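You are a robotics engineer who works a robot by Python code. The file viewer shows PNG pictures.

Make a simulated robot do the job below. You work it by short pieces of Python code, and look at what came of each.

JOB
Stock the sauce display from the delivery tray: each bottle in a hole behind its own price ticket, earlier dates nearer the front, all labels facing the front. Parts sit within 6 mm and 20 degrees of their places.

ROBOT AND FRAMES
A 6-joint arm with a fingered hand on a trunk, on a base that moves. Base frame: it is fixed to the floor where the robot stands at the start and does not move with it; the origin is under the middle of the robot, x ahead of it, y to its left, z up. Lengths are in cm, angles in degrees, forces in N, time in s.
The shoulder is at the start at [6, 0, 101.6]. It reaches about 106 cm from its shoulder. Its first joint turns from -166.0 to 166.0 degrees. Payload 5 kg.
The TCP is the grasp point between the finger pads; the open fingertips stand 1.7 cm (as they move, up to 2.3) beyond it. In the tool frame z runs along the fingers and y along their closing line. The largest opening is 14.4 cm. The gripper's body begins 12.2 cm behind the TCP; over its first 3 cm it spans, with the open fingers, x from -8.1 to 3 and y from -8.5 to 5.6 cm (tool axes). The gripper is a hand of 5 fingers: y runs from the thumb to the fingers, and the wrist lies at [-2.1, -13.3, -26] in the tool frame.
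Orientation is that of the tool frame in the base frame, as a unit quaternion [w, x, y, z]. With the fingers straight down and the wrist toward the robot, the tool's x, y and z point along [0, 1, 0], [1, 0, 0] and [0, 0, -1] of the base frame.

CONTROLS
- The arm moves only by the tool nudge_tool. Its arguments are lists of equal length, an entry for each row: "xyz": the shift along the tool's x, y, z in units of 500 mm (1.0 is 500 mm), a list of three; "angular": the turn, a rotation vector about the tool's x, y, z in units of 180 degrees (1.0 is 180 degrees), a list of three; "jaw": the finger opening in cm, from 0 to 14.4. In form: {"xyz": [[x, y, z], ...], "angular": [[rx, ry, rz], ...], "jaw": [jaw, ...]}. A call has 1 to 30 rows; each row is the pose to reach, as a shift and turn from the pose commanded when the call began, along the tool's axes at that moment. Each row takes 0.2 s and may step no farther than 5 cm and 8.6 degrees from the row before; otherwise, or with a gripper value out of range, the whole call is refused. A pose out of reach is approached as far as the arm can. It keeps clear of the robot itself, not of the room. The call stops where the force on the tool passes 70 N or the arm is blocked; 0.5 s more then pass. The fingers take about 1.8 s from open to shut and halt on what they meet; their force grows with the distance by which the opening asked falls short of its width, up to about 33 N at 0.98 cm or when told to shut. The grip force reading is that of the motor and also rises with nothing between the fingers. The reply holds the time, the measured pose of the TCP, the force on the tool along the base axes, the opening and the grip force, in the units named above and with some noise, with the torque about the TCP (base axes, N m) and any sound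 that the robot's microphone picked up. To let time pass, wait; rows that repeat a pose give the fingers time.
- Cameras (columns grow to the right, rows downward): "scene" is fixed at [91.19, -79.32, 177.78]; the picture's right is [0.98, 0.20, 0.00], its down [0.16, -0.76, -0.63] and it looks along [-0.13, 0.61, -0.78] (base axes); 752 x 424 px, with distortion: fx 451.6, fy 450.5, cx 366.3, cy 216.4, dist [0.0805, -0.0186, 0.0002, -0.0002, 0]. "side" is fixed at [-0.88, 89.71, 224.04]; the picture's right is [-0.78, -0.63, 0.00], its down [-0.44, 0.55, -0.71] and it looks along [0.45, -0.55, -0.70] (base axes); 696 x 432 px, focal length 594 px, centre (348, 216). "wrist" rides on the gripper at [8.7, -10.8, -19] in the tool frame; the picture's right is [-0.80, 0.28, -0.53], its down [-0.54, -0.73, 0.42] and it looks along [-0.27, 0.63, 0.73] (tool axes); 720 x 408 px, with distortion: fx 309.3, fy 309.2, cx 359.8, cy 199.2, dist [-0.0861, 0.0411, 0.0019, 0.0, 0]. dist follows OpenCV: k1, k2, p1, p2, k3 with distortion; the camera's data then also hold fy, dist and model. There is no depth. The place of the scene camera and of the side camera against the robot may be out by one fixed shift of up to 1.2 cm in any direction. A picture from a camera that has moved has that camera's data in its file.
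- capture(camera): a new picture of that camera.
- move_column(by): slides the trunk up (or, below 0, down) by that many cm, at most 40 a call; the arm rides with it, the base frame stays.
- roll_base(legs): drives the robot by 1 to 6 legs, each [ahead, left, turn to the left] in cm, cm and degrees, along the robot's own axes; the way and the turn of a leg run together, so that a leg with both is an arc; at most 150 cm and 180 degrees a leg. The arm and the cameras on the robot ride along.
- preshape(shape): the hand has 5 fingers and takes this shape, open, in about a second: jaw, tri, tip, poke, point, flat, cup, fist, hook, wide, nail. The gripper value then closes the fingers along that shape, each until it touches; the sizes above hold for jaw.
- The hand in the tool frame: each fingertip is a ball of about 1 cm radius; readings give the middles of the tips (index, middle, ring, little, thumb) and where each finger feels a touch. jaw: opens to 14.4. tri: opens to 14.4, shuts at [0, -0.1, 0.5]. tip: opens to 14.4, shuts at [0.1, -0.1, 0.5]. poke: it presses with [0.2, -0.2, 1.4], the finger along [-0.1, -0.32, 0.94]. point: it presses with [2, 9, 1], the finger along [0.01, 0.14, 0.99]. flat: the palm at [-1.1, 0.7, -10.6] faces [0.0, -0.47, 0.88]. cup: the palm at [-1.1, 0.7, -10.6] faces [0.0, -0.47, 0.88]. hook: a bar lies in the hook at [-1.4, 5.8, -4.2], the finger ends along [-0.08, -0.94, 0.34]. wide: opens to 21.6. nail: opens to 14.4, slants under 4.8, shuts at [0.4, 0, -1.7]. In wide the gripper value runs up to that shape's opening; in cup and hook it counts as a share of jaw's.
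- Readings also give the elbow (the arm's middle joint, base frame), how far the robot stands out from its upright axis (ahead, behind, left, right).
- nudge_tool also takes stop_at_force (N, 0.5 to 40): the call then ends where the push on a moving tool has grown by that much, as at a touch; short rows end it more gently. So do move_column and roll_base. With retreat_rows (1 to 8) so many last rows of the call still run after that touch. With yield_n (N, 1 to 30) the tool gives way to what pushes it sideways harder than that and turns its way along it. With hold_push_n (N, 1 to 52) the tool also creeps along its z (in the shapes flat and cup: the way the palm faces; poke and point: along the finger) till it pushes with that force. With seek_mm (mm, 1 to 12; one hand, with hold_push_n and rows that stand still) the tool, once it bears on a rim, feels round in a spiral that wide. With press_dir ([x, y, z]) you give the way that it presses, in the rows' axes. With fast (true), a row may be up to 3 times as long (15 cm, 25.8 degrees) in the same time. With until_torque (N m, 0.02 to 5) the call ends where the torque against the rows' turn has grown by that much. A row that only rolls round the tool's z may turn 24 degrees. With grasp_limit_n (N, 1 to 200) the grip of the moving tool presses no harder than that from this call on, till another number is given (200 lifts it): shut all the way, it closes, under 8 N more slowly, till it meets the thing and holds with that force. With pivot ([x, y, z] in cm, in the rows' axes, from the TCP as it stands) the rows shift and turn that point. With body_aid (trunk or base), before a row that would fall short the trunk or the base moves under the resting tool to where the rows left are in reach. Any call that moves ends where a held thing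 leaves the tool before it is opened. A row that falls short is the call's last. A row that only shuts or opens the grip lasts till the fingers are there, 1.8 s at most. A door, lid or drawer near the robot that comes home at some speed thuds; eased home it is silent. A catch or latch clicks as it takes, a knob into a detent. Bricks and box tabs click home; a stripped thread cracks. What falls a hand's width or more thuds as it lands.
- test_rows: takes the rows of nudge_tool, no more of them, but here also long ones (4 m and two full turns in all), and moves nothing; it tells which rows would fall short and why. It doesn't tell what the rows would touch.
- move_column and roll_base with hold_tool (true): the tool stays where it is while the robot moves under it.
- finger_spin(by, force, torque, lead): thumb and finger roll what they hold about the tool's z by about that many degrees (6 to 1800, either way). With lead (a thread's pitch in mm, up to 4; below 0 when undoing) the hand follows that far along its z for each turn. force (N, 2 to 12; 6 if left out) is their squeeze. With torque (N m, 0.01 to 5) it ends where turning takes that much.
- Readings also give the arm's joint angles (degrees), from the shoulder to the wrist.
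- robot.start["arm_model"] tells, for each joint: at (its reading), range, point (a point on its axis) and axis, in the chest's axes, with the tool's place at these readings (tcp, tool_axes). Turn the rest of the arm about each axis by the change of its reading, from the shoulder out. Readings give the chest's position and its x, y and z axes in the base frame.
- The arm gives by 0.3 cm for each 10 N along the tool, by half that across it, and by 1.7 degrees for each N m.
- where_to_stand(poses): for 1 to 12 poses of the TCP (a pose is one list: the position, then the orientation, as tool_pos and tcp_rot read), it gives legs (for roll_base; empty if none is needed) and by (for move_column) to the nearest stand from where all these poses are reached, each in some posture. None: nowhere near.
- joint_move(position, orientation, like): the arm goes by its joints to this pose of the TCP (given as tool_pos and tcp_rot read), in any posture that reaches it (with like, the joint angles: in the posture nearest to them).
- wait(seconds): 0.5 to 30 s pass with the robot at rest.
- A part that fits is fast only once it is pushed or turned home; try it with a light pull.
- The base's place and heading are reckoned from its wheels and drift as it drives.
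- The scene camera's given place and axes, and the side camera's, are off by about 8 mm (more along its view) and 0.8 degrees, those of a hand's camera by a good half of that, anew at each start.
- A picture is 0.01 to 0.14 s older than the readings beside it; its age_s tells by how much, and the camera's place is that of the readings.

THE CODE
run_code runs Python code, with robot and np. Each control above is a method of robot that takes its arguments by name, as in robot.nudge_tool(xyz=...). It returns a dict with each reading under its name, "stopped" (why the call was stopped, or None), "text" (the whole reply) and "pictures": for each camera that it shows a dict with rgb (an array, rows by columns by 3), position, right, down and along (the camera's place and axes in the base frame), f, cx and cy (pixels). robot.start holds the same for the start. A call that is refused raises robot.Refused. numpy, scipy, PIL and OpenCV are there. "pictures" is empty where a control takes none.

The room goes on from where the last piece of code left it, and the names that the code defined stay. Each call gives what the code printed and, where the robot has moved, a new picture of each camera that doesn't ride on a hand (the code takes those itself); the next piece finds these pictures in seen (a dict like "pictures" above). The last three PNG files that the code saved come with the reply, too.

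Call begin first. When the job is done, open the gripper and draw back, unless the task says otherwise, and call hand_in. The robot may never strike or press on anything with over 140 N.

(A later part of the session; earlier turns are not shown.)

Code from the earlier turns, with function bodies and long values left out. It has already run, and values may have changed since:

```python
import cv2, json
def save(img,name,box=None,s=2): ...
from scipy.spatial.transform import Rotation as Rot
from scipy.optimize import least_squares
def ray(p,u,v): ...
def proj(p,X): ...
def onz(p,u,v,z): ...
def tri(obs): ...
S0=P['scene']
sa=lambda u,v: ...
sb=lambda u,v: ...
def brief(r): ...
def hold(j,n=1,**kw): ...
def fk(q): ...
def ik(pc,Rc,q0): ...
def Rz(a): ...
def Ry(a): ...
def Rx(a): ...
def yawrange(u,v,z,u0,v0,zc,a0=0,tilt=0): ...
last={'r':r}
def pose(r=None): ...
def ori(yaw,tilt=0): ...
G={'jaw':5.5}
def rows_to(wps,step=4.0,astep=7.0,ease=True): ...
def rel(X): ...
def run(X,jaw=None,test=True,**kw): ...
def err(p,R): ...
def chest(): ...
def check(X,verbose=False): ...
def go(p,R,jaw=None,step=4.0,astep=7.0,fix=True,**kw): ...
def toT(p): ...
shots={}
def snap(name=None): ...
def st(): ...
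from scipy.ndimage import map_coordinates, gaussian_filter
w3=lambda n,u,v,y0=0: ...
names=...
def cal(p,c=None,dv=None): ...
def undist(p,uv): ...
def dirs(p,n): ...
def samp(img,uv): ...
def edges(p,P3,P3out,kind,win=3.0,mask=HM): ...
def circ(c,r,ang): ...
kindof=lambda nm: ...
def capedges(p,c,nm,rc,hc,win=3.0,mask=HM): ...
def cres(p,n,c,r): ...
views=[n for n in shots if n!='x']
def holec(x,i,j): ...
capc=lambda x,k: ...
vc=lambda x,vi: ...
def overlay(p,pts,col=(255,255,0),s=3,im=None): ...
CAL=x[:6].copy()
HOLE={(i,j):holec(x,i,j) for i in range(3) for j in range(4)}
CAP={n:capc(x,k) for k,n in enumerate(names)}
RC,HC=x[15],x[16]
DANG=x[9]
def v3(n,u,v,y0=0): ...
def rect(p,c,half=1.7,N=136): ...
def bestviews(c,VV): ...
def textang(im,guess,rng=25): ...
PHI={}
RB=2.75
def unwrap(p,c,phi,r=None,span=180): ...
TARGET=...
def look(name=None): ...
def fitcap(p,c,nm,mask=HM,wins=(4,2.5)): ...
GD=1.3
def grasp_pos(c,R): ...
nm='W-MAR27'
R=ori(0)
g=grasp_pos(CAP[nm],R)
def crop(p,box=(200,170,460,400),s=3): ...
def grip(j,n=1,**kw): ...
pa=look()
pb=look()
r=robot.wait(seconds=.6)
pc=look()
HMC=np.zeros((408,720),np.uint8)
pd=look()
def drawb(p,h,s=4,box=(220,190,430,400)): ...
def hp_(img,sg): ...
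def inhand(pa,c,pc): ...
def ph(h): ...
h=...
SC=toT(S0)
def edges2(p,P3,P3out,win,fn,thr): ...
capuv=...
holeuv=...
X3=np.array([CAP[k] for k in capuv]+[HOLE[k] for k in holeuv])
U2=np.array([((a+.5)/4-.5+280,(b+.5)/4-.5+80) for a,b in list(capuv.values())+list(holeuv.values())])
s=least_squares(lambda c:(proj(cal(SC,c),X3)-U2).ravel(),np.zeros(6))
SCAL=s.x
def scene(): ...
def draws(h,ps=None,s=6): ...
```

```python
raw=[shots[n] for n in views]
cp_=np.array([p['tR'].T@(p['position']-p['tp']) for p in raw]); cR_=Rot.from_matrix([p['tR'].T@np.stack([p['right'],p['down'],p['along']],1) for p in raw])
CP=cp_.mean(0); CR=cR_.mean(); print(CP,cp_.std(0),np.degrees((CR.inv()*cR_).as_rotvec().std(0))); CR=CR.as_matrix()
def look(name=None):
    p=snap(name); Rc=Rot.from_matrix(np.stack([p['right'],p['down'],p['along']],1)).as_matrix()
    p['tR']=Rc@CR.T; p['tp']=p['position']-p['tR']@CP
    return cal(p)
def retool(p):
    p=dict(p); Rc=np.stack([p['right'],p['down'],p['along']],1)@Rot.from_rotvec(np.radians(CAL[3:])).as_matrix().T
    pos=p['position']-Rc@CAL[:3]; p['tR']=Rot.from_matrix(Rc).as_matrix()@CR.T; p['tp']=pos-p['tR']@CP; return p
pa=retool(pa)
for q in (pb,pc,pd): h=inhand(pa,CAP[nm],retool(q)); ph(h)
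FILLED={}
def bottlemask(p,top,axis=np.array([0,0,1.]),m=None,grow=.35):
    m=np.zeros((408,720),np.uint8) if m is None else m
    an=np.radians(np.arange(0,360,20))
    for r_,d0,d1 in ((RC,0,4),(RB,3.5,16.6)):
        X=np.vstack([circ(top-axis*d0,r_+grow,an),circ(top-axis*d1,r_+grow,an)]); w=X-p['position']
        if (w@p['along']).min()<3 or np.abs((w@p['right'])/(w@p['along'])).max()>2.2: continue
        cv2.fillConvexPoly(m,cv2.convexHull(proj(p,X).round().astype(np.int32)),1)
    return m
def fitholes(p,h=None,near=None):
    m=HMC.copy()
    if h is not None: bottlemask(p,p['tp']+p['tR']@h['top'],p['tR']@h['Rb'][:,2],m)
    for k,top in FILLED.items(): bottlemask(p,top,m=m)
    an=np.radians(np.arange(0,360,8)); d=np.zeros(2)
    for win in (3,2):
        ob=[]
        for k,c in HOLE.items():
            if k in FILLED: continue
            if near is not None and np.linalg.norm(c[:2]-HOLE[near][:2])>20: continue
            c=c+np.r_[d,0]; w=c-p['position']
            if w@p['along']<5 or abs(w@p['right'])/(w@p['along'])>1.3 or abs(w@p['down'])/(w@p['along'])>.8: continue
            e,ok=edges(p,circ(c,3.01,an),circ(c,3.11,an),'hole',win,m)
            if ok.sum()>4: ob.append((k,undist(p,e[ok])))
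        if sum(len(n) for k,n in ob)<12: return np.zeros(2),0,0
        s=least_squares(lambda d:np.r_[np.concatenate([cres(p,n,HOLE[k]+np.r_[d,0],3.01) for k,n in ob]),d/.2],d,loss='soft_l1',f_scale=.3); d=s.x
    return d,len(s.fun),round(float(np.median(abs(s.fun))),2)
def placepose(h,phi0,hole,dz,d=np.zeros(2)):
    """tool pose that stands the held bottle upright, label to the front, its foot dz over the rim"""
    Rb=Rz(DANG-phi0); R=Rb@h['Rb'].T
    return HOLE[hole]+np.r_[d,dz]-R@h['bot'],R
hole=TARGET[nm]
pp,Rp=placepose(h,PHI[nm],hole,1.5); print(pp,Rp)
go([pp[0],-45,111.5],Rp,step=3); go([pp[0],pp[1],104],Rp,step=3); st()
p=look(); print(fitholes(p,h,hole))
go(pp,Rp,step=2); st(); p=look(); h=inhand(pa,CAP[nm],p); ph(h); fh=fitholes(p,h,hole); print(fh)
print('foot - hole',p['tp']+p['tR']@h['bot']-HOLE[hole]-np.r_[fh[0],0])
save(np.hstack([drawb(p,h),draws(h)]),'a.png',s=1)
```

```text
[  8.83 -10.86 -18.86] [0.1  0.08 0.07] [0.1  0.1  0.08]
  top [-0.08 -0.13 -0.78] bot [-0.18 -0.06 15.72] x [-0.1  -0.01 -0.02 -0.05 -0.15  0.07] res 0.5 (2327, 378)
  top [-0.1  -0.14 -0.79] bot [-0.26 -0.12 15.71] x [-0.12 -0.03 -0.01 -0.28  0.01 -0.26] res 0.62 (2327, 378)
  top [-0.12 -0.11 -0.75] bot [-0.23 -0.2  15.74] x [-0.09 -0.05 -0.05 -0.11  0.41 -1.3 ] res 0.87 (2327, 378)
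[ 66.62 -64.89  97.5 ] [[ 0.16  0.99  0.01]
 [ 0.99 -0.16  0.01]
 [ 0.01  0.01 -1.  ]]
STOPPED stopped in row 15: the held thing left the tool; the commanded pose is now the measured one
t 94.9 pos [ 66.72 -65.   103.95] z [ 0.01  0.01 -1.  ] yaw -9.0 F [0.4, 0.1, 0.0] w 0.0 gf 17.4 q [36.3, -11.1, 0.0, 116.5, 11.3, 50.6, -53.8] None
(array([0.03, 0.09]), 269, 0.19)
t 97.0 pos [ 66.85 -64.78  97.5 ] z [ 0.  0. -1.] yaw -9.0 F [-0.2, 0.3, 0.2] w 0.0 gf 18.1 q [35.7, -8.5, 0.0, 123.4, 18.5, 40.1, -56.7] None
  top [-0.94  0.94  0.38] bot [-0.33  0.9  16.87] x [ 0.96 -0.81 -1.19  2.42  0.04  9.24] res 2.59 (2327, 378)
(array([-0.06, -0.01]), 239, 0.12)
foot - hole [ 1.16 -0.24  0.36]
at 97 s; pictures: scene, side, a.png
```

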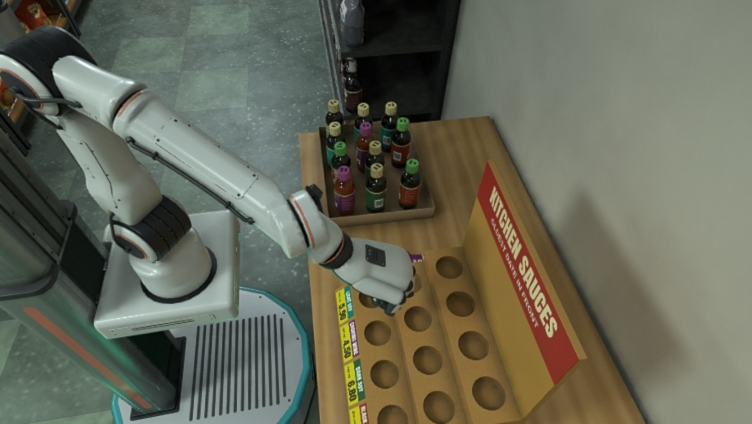

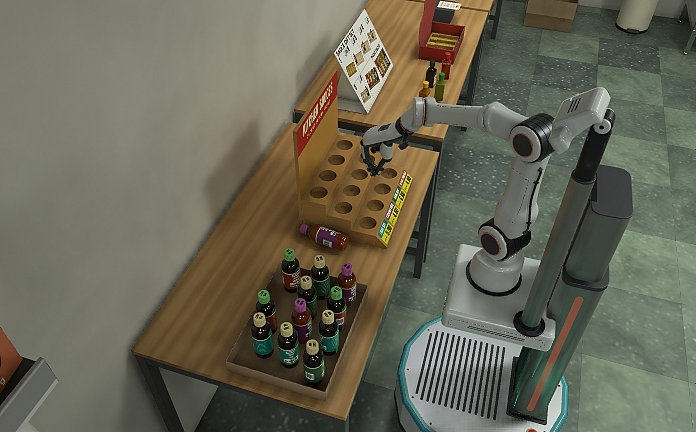

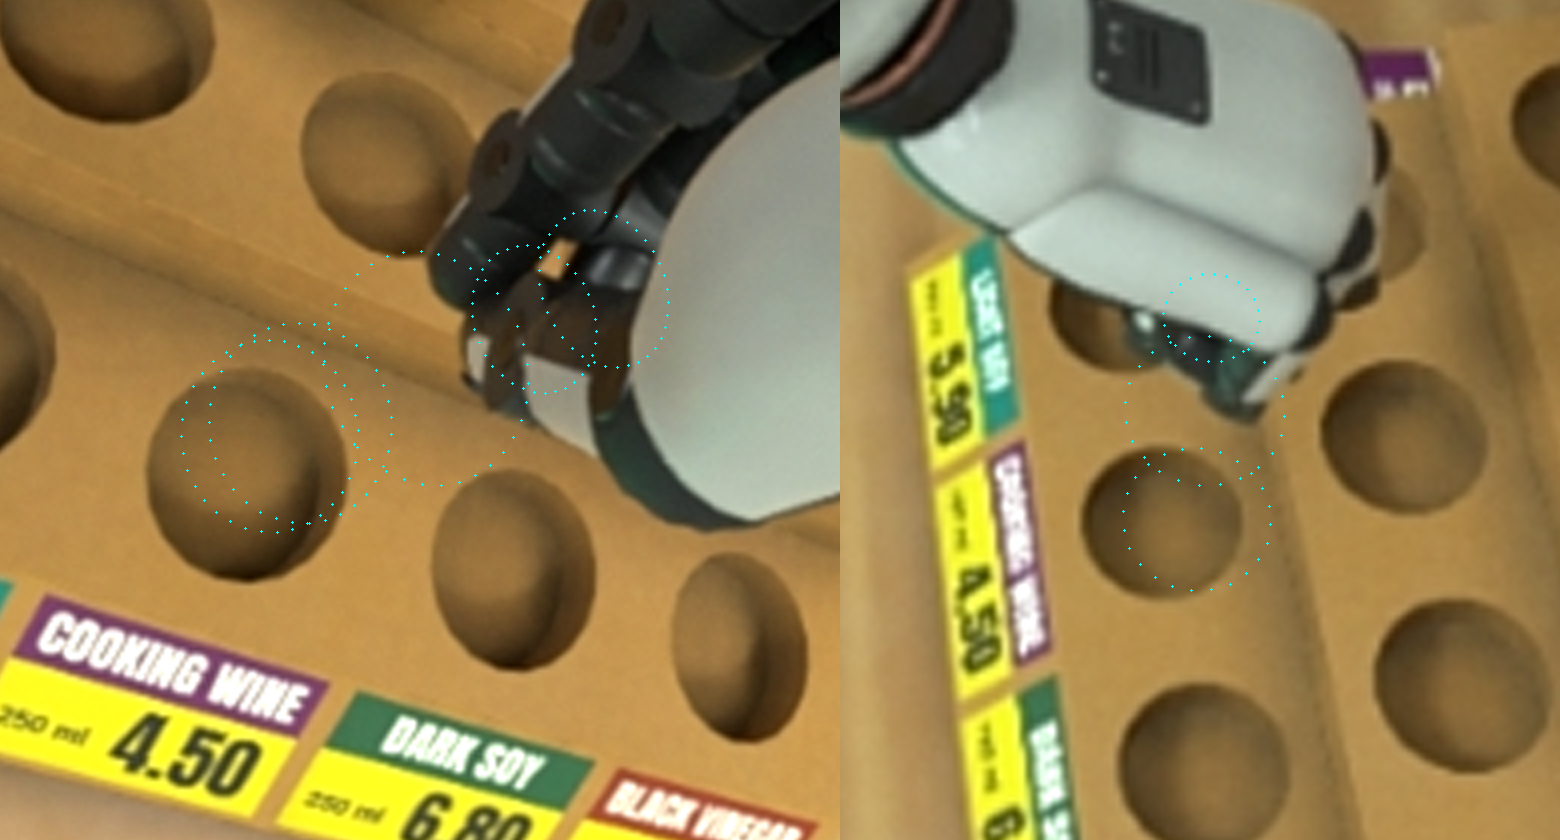

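```python
_run=run
def run(X,jaw=None,**kw):
    r=_run(X,jaw,**kw)
    if r['stopped'] and 'stop_at_force' not in kw: raise RuntimeError(r['text'])
    if r['stopped'] and 'left the tool' in r['stopped']: raise RuntimeError(r['text'])
    return r
go([66.7,-64.8,106],ori(-9),jaw=5.0)
go([72,-54,104],ori(0)); f1=look(); st()
go([70,-46,100],ori(0)); f2=look(); st()
go([70,-42,104],ori(-45)); f3=look(); st()
for q,n in zip((f1,f2,f3),'abc'): save((q['rgb']*1.3).clip(0,255),n+'.png',(60,100,460,408),3)
```

```text
t 100.9 pos [ 71.86 -53.87 103.99] z [ 0.01  0.   -1.  ] yaw 0.2 F [0.7, -0.5, 0.2] w 4.87 gf 0.0 q [20.5, -10.5, 0.0, 115.9, 7.2, 47.3, -44.1] None
t 103.1 pos [ 70.19 -45.94 100.  ] z [ 0. -0. -1.] yaw 0.2 F [-0.1, 0.2, -0.1] w 4.87 gf 0.1 q [8.7, -15.1, 0.0, 125.7, 0.0, 38.3, -25.4] None
t 106.5 pos [ 70.07 -42.11 103.93] z [-0.  0. -1.] yaw -44.9 F [1.1, 1.4, 0.4] w 4.87 gf 0.1 q [-13.5, -11.4, 0.0, 116.6, -55.5, 69.5, 53.9] None
at 106 s; pictures: scene, side, a.png, b.png, c.png
```

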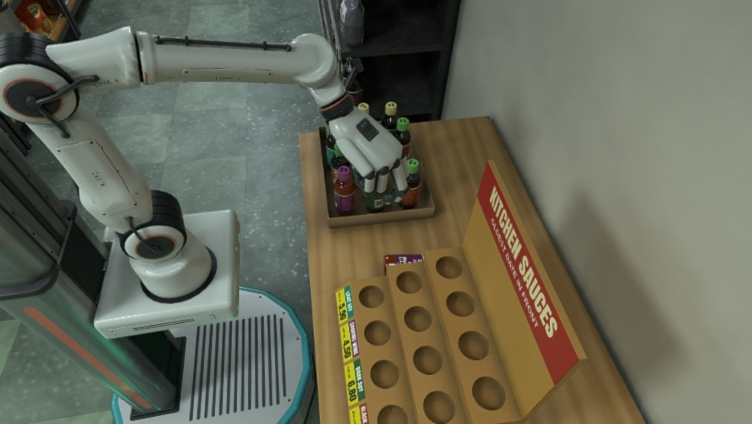

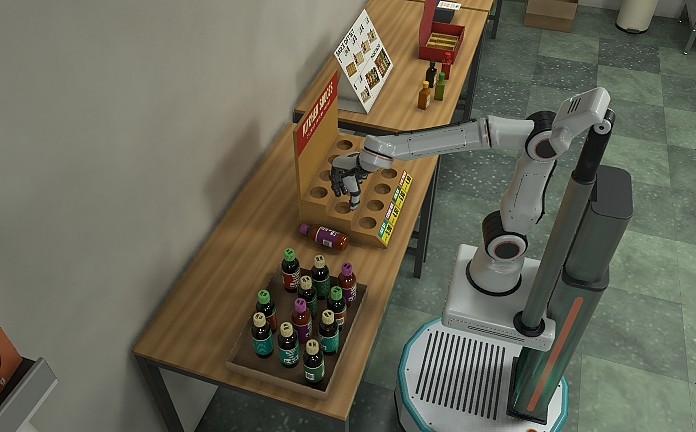

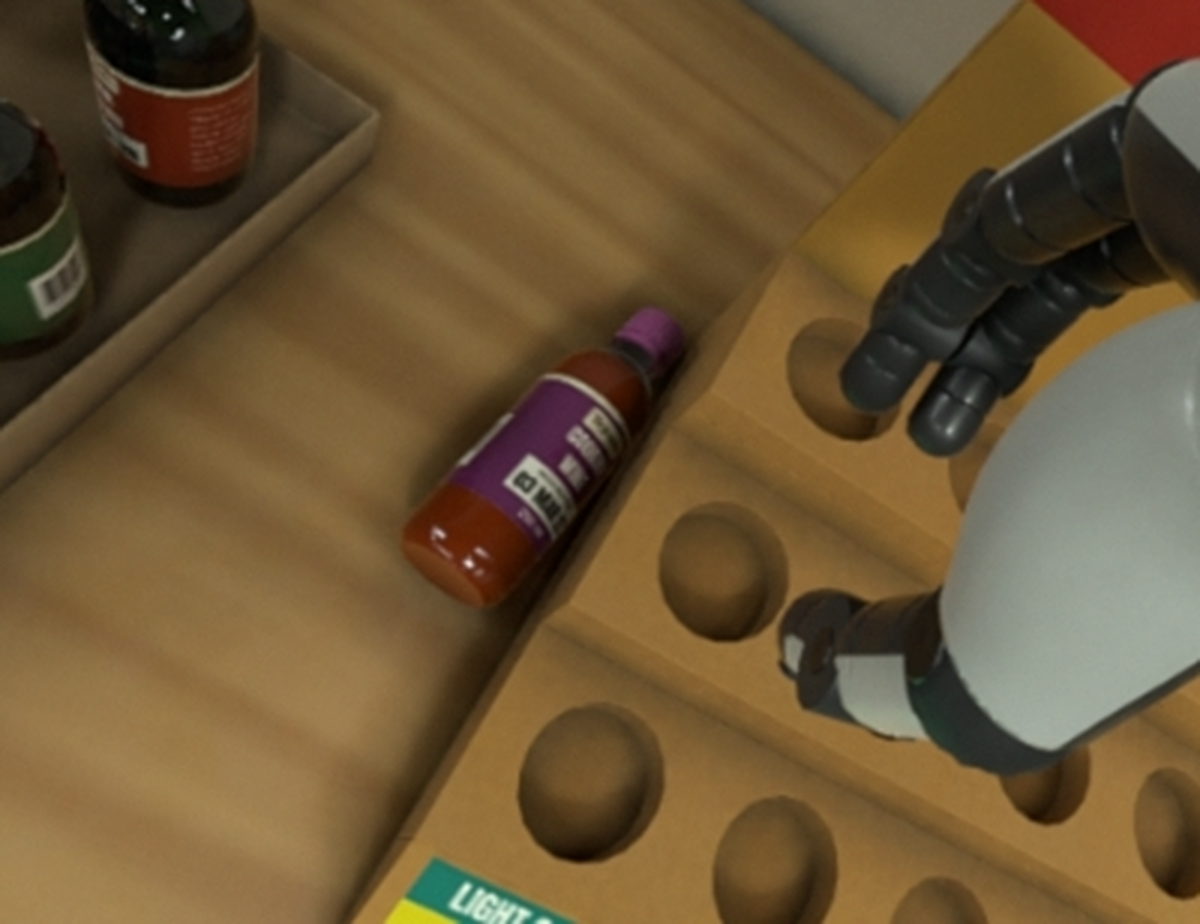

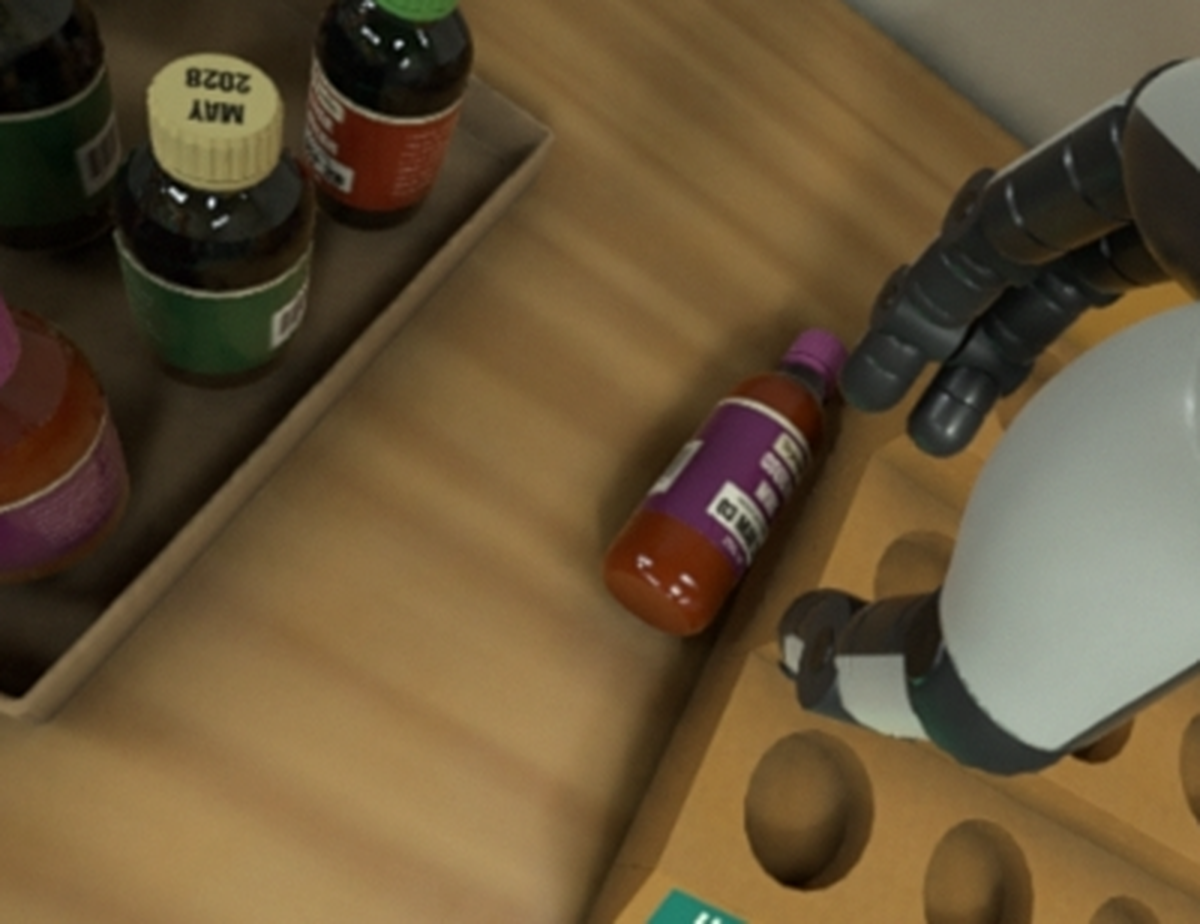

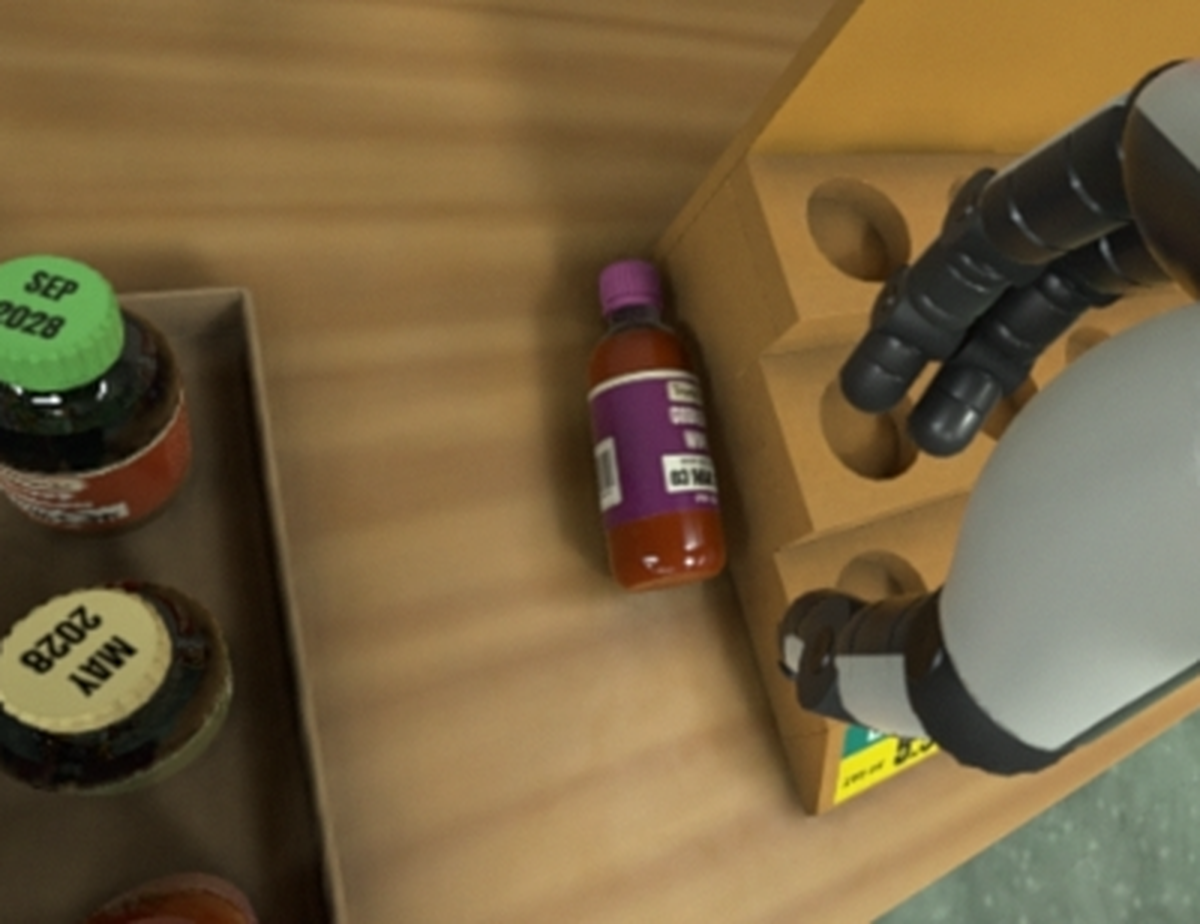

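```python
fc=lambda q,u,v:(q,60+(u+.5)/3-.5,100+(v+.5)/3-.5)
for q,a,b in ((f1,(660,325),(450,565)),(f2,(826,342),(655,600)),(f3,(628,272),(668,572))):
    print('cap',onz(*fc(q,*a),77.75),'foot',onz(*fc(q,*b),77.75))
print('display side',onz(*fc(f3,817,815),75),onz(*fc(f3,750,160),89.2),onz(*fc(f3,778,550),80.25))
go([70,-30,110],ori(0)); p=look()
for n in names:
    if n!='W-MAR27':
        c,k,e=fitcap(p,CAP[n],n)
        if c is not None: print(n,c-CAP[n],k,e, textang(rect(p,c)[0],PHI[n])-PHI[n])
save((p['rgb']*1.3).clip(0,255),'a.png',(0,60,460,408),3)
```

```text
cap [ 88.8  -48.83  77.75] foot [ 72.44 -46.34  77.75]
cap [ 89.05 -48.88  77.75] foot [ 72.1  -46.6   77.75]
cap [ 88.47 -49.06  77.75] foot [ 72.16 -46.28  77.75]
display side [ 58.23 -51.08  75.  ] [ 88.51 -51.44  89.2 ] [ 71.3  -51.09  80.25]
L-FEB27 [ 0.04 -0.1   0.  ] 33 0.1 0.0
V-DEC27 [ 0.02 -0.11  0.  ] 34 0.07 -0.5
V-SEP28 [ 0.   -0.12  0.  ] 33 0.13 1.0
L-OCT27 [ 0.04 -0.09  0.  ] 34 0.09 1.0
W-JAN28 [ 0.01 -0.13  0.  ] 29 0.16 4.5
D-APR27 [-0.01 -0.11  0.  ] 33 0.1 -1.0
D-MAY28 [ 0.01 -0.13  0.  ] 33 0.11 -0.5
L-JUN27 [ 0.02 -0.11  0.  ] 34 0.07 -0.5
V-JUL27 [ 0.   -0.12  0.  ] 34 0.08 0.0
W-NOV27 [-0.02 -0.12  0.  ] 34 0.14 -2.0
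at 109 s; pictures: scene, side, a.png
```

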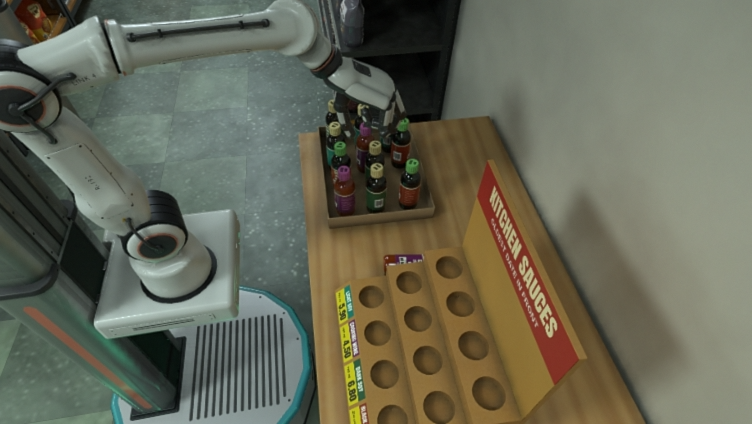

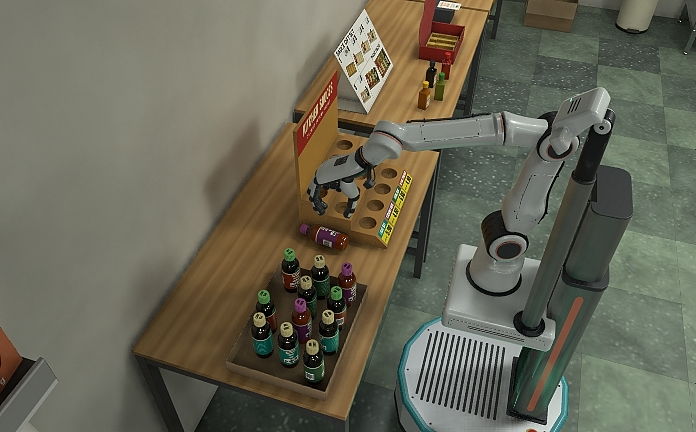

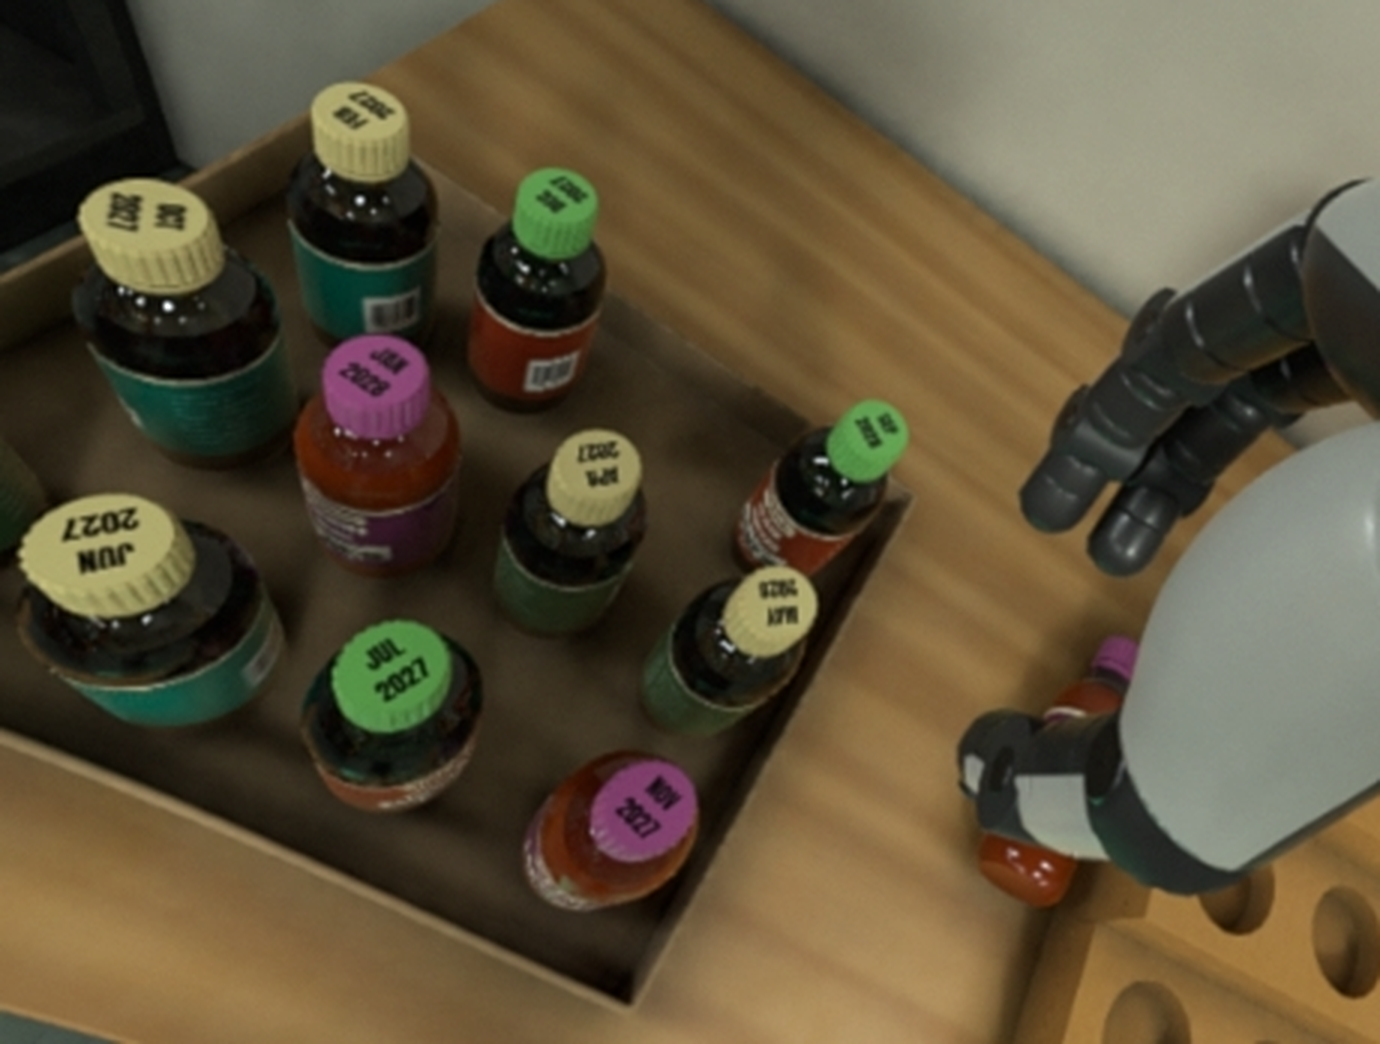

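```python
def fl():
    r=last['r']; f=r['fingertips']
    print(r['t'],'w',r['grip_width'],'gf',r['gripper_force'],'Fz',r.get('mean force',r['wrist_force'])[2],'I',f[0],'M',f[1],'T',f[4],'touch',r.get('touch'))
def wait(s): last['r']=robot.wait(seconds=s); return last['r']
GOFF=np.array([0,-.1,.5])
nm='V-SEP28'; R=ori(0); g=grasp_pos(CAP[nm],R)
go(g+[0,0,8],R); go(g+[0,0,3],R,step=2); go(g,R,step=1.0,stop_at_force=5); st(); pa=look()
grip(0,1,grasp_limit_n=18); grip(0,3); fl()
go(g+[0,0,.6],R,fix=False); fl(); ims=[crop(pa,(270,210,410,350))]
for i in range(6):
    wait(2); fl()
    if i%2: p=look(); ph(inhand(pa,CAP[nm],p)); ims.append(crop(p,(270,210,410,350)))
save(np.hstack(ims),'a.png',s=1)
```

```text
t 116.9 pos [ 83.24 -25.61  91.52] z [ 0. -0. -1.] yaw -0.0 F [-0.2, -0.4, 0.2] w 4.87 gf 0.1 q [-18.1, 13.5, 0.0, 107.0, -32.8, 30.0, 29.8] None
119.5 w 2.14 gf 12.7 Fz 0.02 I [1.24, 1.77, 0.47] M [-1.19, 1.74, 0.47] T [-0.07, -2.63, 0.29] touch [[0.83, 1.23, 0.47], [-0.83, 1.24, 0.48], None, None, [-0.01, -1.75, 0.34]]
120.3 w 2.13 gf 18.5 Fz -3.3 I [1.38, 1.79, 0.49] M [-1.18, 1.77, 0.62] T [-0.07, -2.63, 0.29] touch [[0.99, 1.22, 0.48], [-0.67, 1.27, 0.56], None, None, [0.11, -1.73, 0.35]]
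122.3 w 2.22 gf 17.6 Fz -2.63 I [1.38, 1.79, 0.49] M [-1.29, 1.82, 0.56] T [-0.11, -2.55, 0.41] touch [[0.96, 1.1, 0.55], [-0.8, 1.21, 0.48], None, None, [0.05, -1.69, 0.42]]
124.3 w 2.17 gf 17.7 Fz -2.61 I [1.38, 1.79, 0.49] M [-1.29, 1.82, 0.56] T [0.02, -2.67, 0.38] touch [[0.93, 1.23, 0.53], [-0.79, 1.2, 0.55], None, None, [-0.03, -1.72, 0.43]]
  top [ 0.15 -0.2  -0.76] bot [ 0.09 -0.45 15.74] x [ 0.1   0.    0.01 -0.26  0.76  1.7 ] res 0.63 (2365, 414)
126.3 w 2.16 gf 17.2 Fz -2.91 I [1.14, 1.82, 0.47] M [-1.22, 1.89, 0.52] T [0.02, -2.67, 0.38] touch [[0.91, 1.2, 0.48], [-0.77, 1.25, 0.57], None, None, [0.01, -1.67, 0.38]]
128.3 w 2.16 gf 17.8 Fz -2.94 I [1.14, 1.82, 0.47] M [-1.22, 1.89, 0.52] T [0.02, -2.67, 0.38] touch [[0.87, 1.21, 0.5], [-0.78, 1.19, 0.44], None, None, [0.06, -1.7, 0.48]]
  top [ 0.14 -0.2  -0.75] bot [ 0.1  -0.48 15.75] x [ 0.1  -0.01 -0.01 -0.16  0.88  1.16] res 0.57 (2365, 414)
130.3 w 2.16 gf 17.4 Fz -2.62 I [1.14, 1.82, 0.47] M [-1.22, 1.89, 0.52] T [0.02, -2.67, 0.38] touch [[0.94, 1.25, 0.57], [-0.85, 1.27, 0.47], None, None, [0.0, -1.72, 0.38]]
132.3 w 2.15 gf 18.6 Fz -2.63 I [1.14, 1.82, 0.47] M [-1.22, 1.89, 0.52] T [0.02, -2.67, 0.38] touch [[0.89, 1.27, 0.46], [-0.82, 1.18, 0.49], None, None, [0.0, -1.69, 0.43]]
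  top [ 0.13 -0.21 -0.75] bot [ 0.1  -0.49 15.75] x [ 0.09 -0.01 -0.   -0.16  0.88  1.24] res 0.59 (2365, 414)
at 132 s; pictures: scene, side, a.png
```

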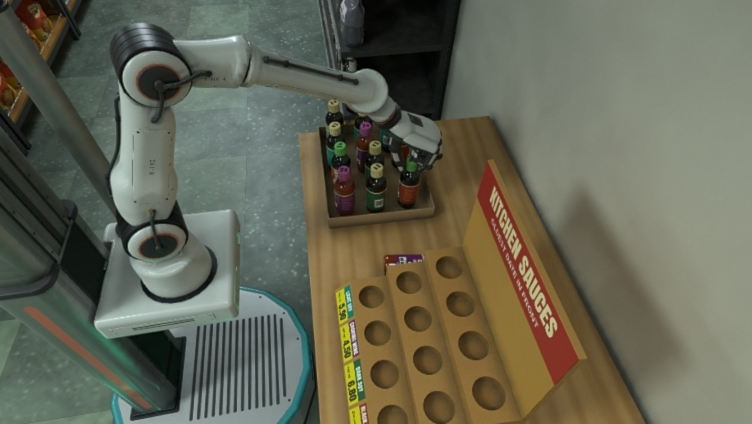

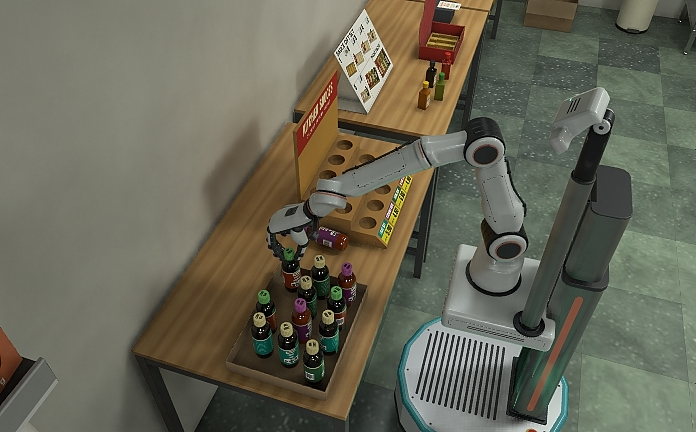

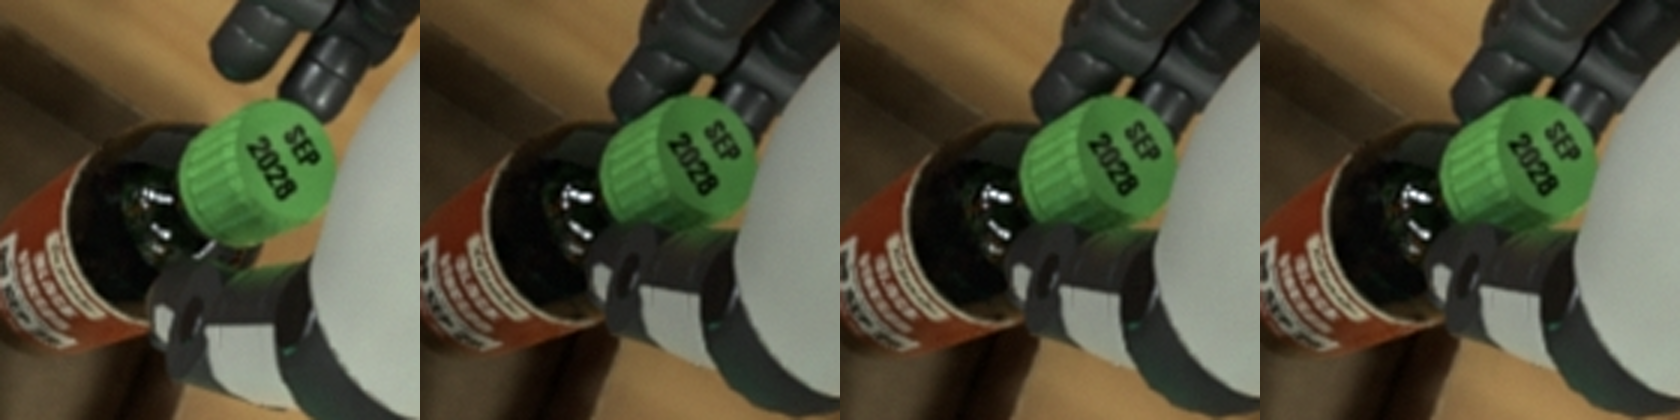

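```python
A_=g+[0,0,1.0]; B_=A_+[0.6,8,0]
go(A_,R,fix=False)
ims=[]
for i,(t_,sp) in enumerate([(B_,1),(A_,1),(B_,2),(A_,2),(B_,3),(A_,3),(B_,3),(A_,3)]):
    go(t_,R,step=sp,fix=False); fl(); p=look(); h=inhand(pa,CAP[nm],p); ph(h)
    if i%2: ims.append(crop(p,(270,210,410,350)))
    if h['top'][2]>-.4 or abs(h['x'][3:5]).max()>4: break
save(np.hstack(ims),'a.png',s=1)
```

```text
135.3 w 2.15 gf 18.0 Fz -3.0 I [1.14, 1.82, 0.47] M [-1.22, 1.89, 0.52] T [0.02, -2.67, 0.38] touch [[0.88, 1.16, 0.53], [-0.79, 1.22, 0.5], None, None, [0.0, -1.65, 0.43]]
  top [ 0.15 -0.23 -0.8 ] bot [ 0.15 -0.5  15.7 ] x [ 0.07  0.01  0.04 -0.06  0.84  1.23] res 0.75 (2365, 414)
138.0 w 2.15 gf 17.9 Fz -2.1 I [1.14, 1.82, 0.47] M [-1.22, 1.89, 0.52] T [0.02, -2.67, 0.38] touch [[0.93, 1.21, 0.54], [-0.68, 1.17, 0.51], None, None, [0.02, -1.77, 0.39]]
  top [ 0.14 -0.21 -0.76] bot [ 0.12 -0.5  15.73] x [ 0.09 -0.01  0.01 -0.11  0.91  1.29] res 0.57 (2365, 414)
139.9 w 2.15 gf 18.1 Fz -2.2 I [1.14, 1.82, 0.47] M [-1.22, 1.89, 0.52] T [0.02, -2.67, 0.38] touch [[0.91, 1.25, 0.55], [-0.73, 1.18, 0.53], None, None, [0.07, -1.75, 0.38]]
  top [ 0.14 -0.21 -0.76] bot [ 0.11 -0.49 15.74] x [ 0.09 -0.    0.   -0.17  0.88  1.33] res 0.72 (2365, 413)
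141.6 w 2.02 gf 18.2 Fz -2.7 I [1.14, 1.82, 0.47] M [-1.32, 1.8, 0.6] T [-0.06, -2.66, 0.51] touch [[0.89, 1.25, 0.5], [-0.66, 1.23, 0.61], None, None, [0.0, -1.78, 0.49]]
  top [ 0.1  -0.26 -0.7 ] bot [ 0.04 -0.22 15.8 ] x [ 0.06 -0.04 -0.05 -0.29 -0.22  2.59] res 0.67 (2365, 414)
143.2 w 2.03 gf 17.7 Fz -3.2 I [1.14, 1.82, 0.47] M [-1.13, 1.74, 0.54] T [-0.04, -2.58, 0.51] touch [[0.91, 1.19, 0.46], [-0.71, 1.18, 0.66], None, None, [0.01, -1.78, 0.54]]
  top [ 0.13 -0.27 -0.72] bot [ 0.1  -0.24 15.78] x [ 0.05 -0.01 -0.04 -0.17 -0.2   1.77] res 0.69 (2365, 414)
144.9 w 2.03 gf 18.0 Fz -2.8 I [1.14, 1.82, 0.47] M [-1.13, 1.74, 0.54] T [-0.04, -2.58, 0.51] touch [[0.92, 1.18, 0.58], [-0.71, 1.21, 0.46], None, None, [0.07, -1.76, 0.51]]
  top [ 0.12 -0.27 -0.72] bot [ 0.22 -0.26 15.78] x [ 0.05 -0.02 -0.03  0.27 -0.15  1.7 ] res 0.54 (2365, 414)
146.5 w 2.03 gf 17.8 Fz -3.4 I [1.14, 1.82, 0.47] M [-1.13, 1.74, 0.54] T [-0.04, -2.58, 0.51] touch [[0.97, 1.21, 0.47], [-0.75, 1.17, 0.62], None, None, [-0.08, -1.76, 0.53]]
  top [ 0.13 -0.26 -0.71] bot [ 0.1  -0.25 15.79] x [ 0.06 -0.02 -0.05 -0.16 -0.13  1.85] res 0.7 (2365, 414)
148.0 w 2.03 gf 18.2 Fz -3.1 I [1.14, 1.82, 0.47] M [-1.13, 1.74, 0.54] T [-0.04, -2.58, 0.51] touch [[0.87, 1.1, 0.5], [-0.72, 1.24, 0.53], None, None, [0.04, -1.88, 0.55]]
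  top [ 0.12 -0.25 -0.68] bot [ 0.09 -0.25 15.82] x [ 0.07 -0.02 -0.07 -0.16 -0.11  1.78] res 0.58 (2365, 414)
at 148 s; pictures: scene, side, a.png
```

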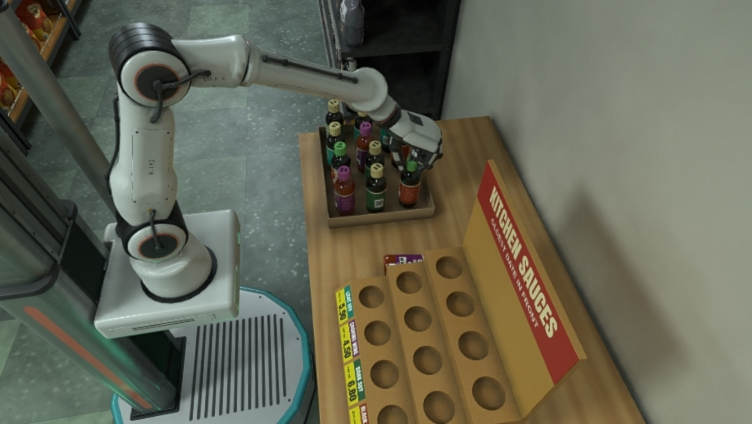

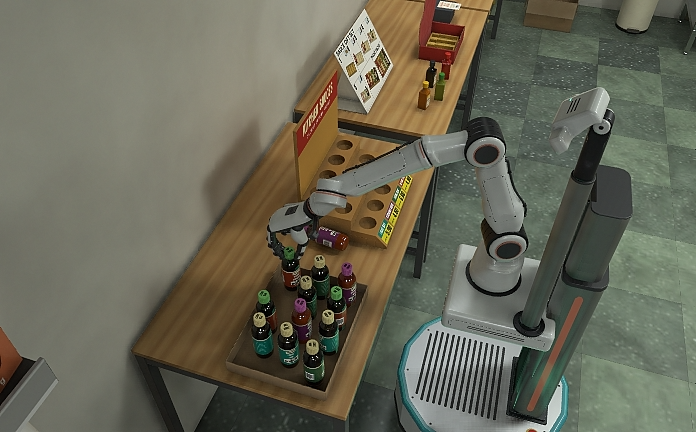

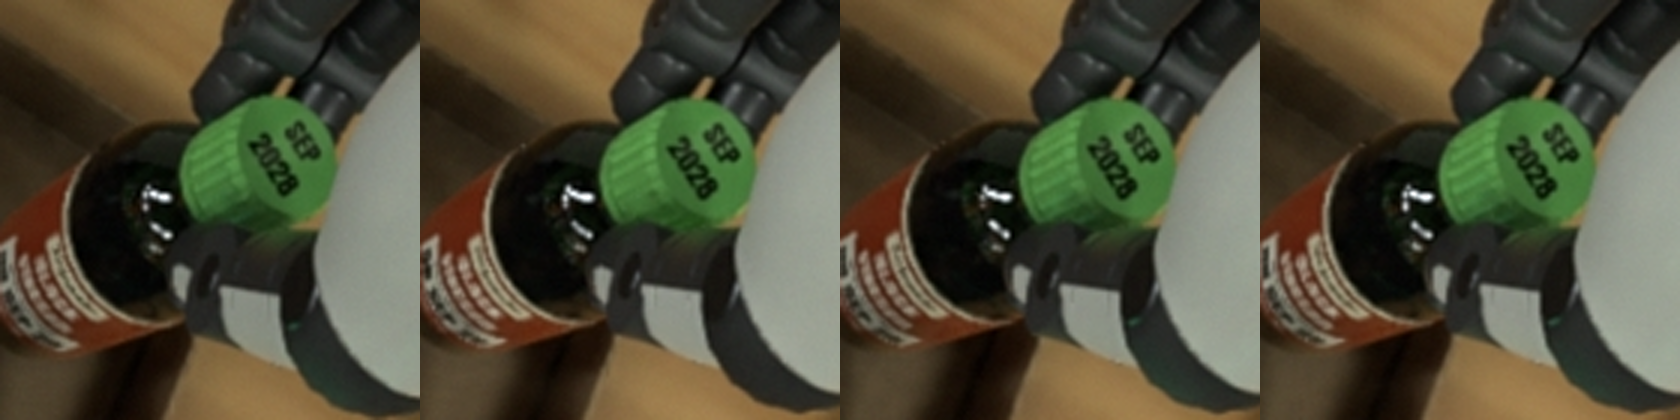

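```python
go(g+[0,0,.2],R,fix=False)
for dz in [0,-.2,-.4,-.6,-.8,-1.0]:
    go(g+[0,0,dz],R,fix=False); wait(.6); p=look(); h=inhand(pa,CAP[nm],p); print(round(pose()[0][2],2),last['r']['mean force'],'top',h['top'],'w',last['r']['grip_width'])
    if last['r']['mean force'][2]>14: break
fl()
```

```text
91.57 [0.14, 0.32, -0.77] top [ 0.13 -0.25 -0.72] w 2.01
91.54 [-0.86, 0.5, 3.56] top [ 0.15 -0.27 -0.77] w 2.02
91.54 [-1.89, 0.49, 8.69] top [ 0.13 -0.27 -0.8 ] w 2.05
91.42 [-3.32, -0.03, 17.43] top [ 0.16 -0.26 -0.86] w 2.17
153.1 w 2.17 gf 18.2 Fz 17.43 I [1.21, 1.77, 0.55] M [-1.26, 1.7, 0.49] T [0.02, -2.5, 0.34] touch [[0.9, 1.04, 0.6], [-0.82, 1.07, 0.55], None, None, [0.06, -1.64, 0.38]]
at 153 s; pictures: scene, side
```

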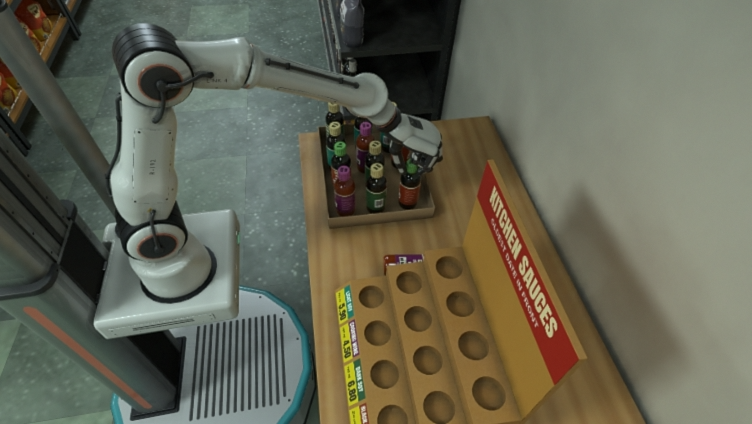

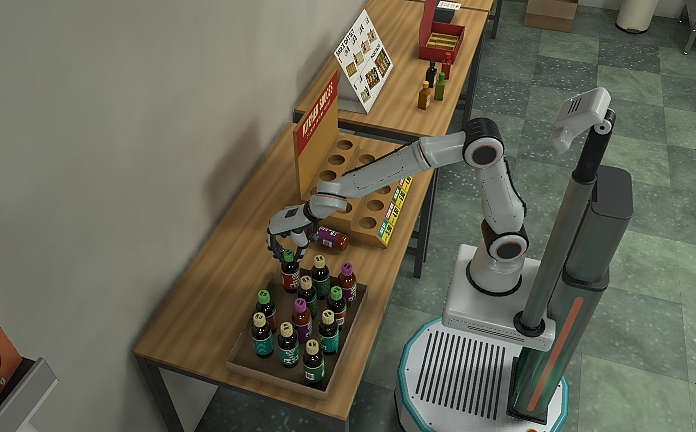

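```python
go(g+[0,0,.05],R,fix=False); wait(.5); fl()
grip(3.2,1); grip(5.0,2); p=look(); c,k,e=fitcap(p,CAP[nm],nm); print(c,k,e); CAP[nm]=c if c is not None else CAP[nm]
def plane(p,o,e1,e2,r1,r2,pp=40):
    a=np.arange(r1[0],r1[1],1/pp);b=np.arange(r2[0],r2[1],1/pp);B,A=np.meshgrid(b,a,indexing='ij')
    X=np.array(o)+A[...,None]*np.array(e1)+B[...,None]*np.array(e2); uv=proj(p,X.reshape(-1,3)).reshape(*A.shape,2)
    im=np.stack([map_coordinates(p['rgb'][...,k].astype(float),[uv[...,1],uv[...,0]],order=3) for k in range(3)],-1)
    im=(im*1.5).clip(0,255); im[::pp,::4]=(0,255,255); im[::4,::pp]=(0,255,255); return im
ax=np.array([88.7-72.2,-48.95+46.35,0]);ax/=np.linalg.norm(ax); 
ims=[]
for q in (f1,f3):
    w=np.array([85,-48.3,77.75])-q['position']; e1=np.cross(ax,w); e1/=np.linalg.norm(e1)
    ims.append(plane(q,[88.7,-48.95,77.75],e1,-ax,(-5,5),(-2,19),50))
save(np.hstack(ims),'a.png',s=1)
```

```text
154.2 w 2.17 gf 18.2 Fz 13.34 I [1.27, 1.8, 0.44] M [-1.26, 1.7, 0.49] T [-0.03, -2.48, 0.48] touch [[0.99, 1.25, 0.53], [-0.8, 1.13, 0.5], None, None, [-0.06, -1.68, 0.4]]
[ 82.98 -25.06  92.36] 12 0.12
at 158 s; pictures: scene, side, a.png
```

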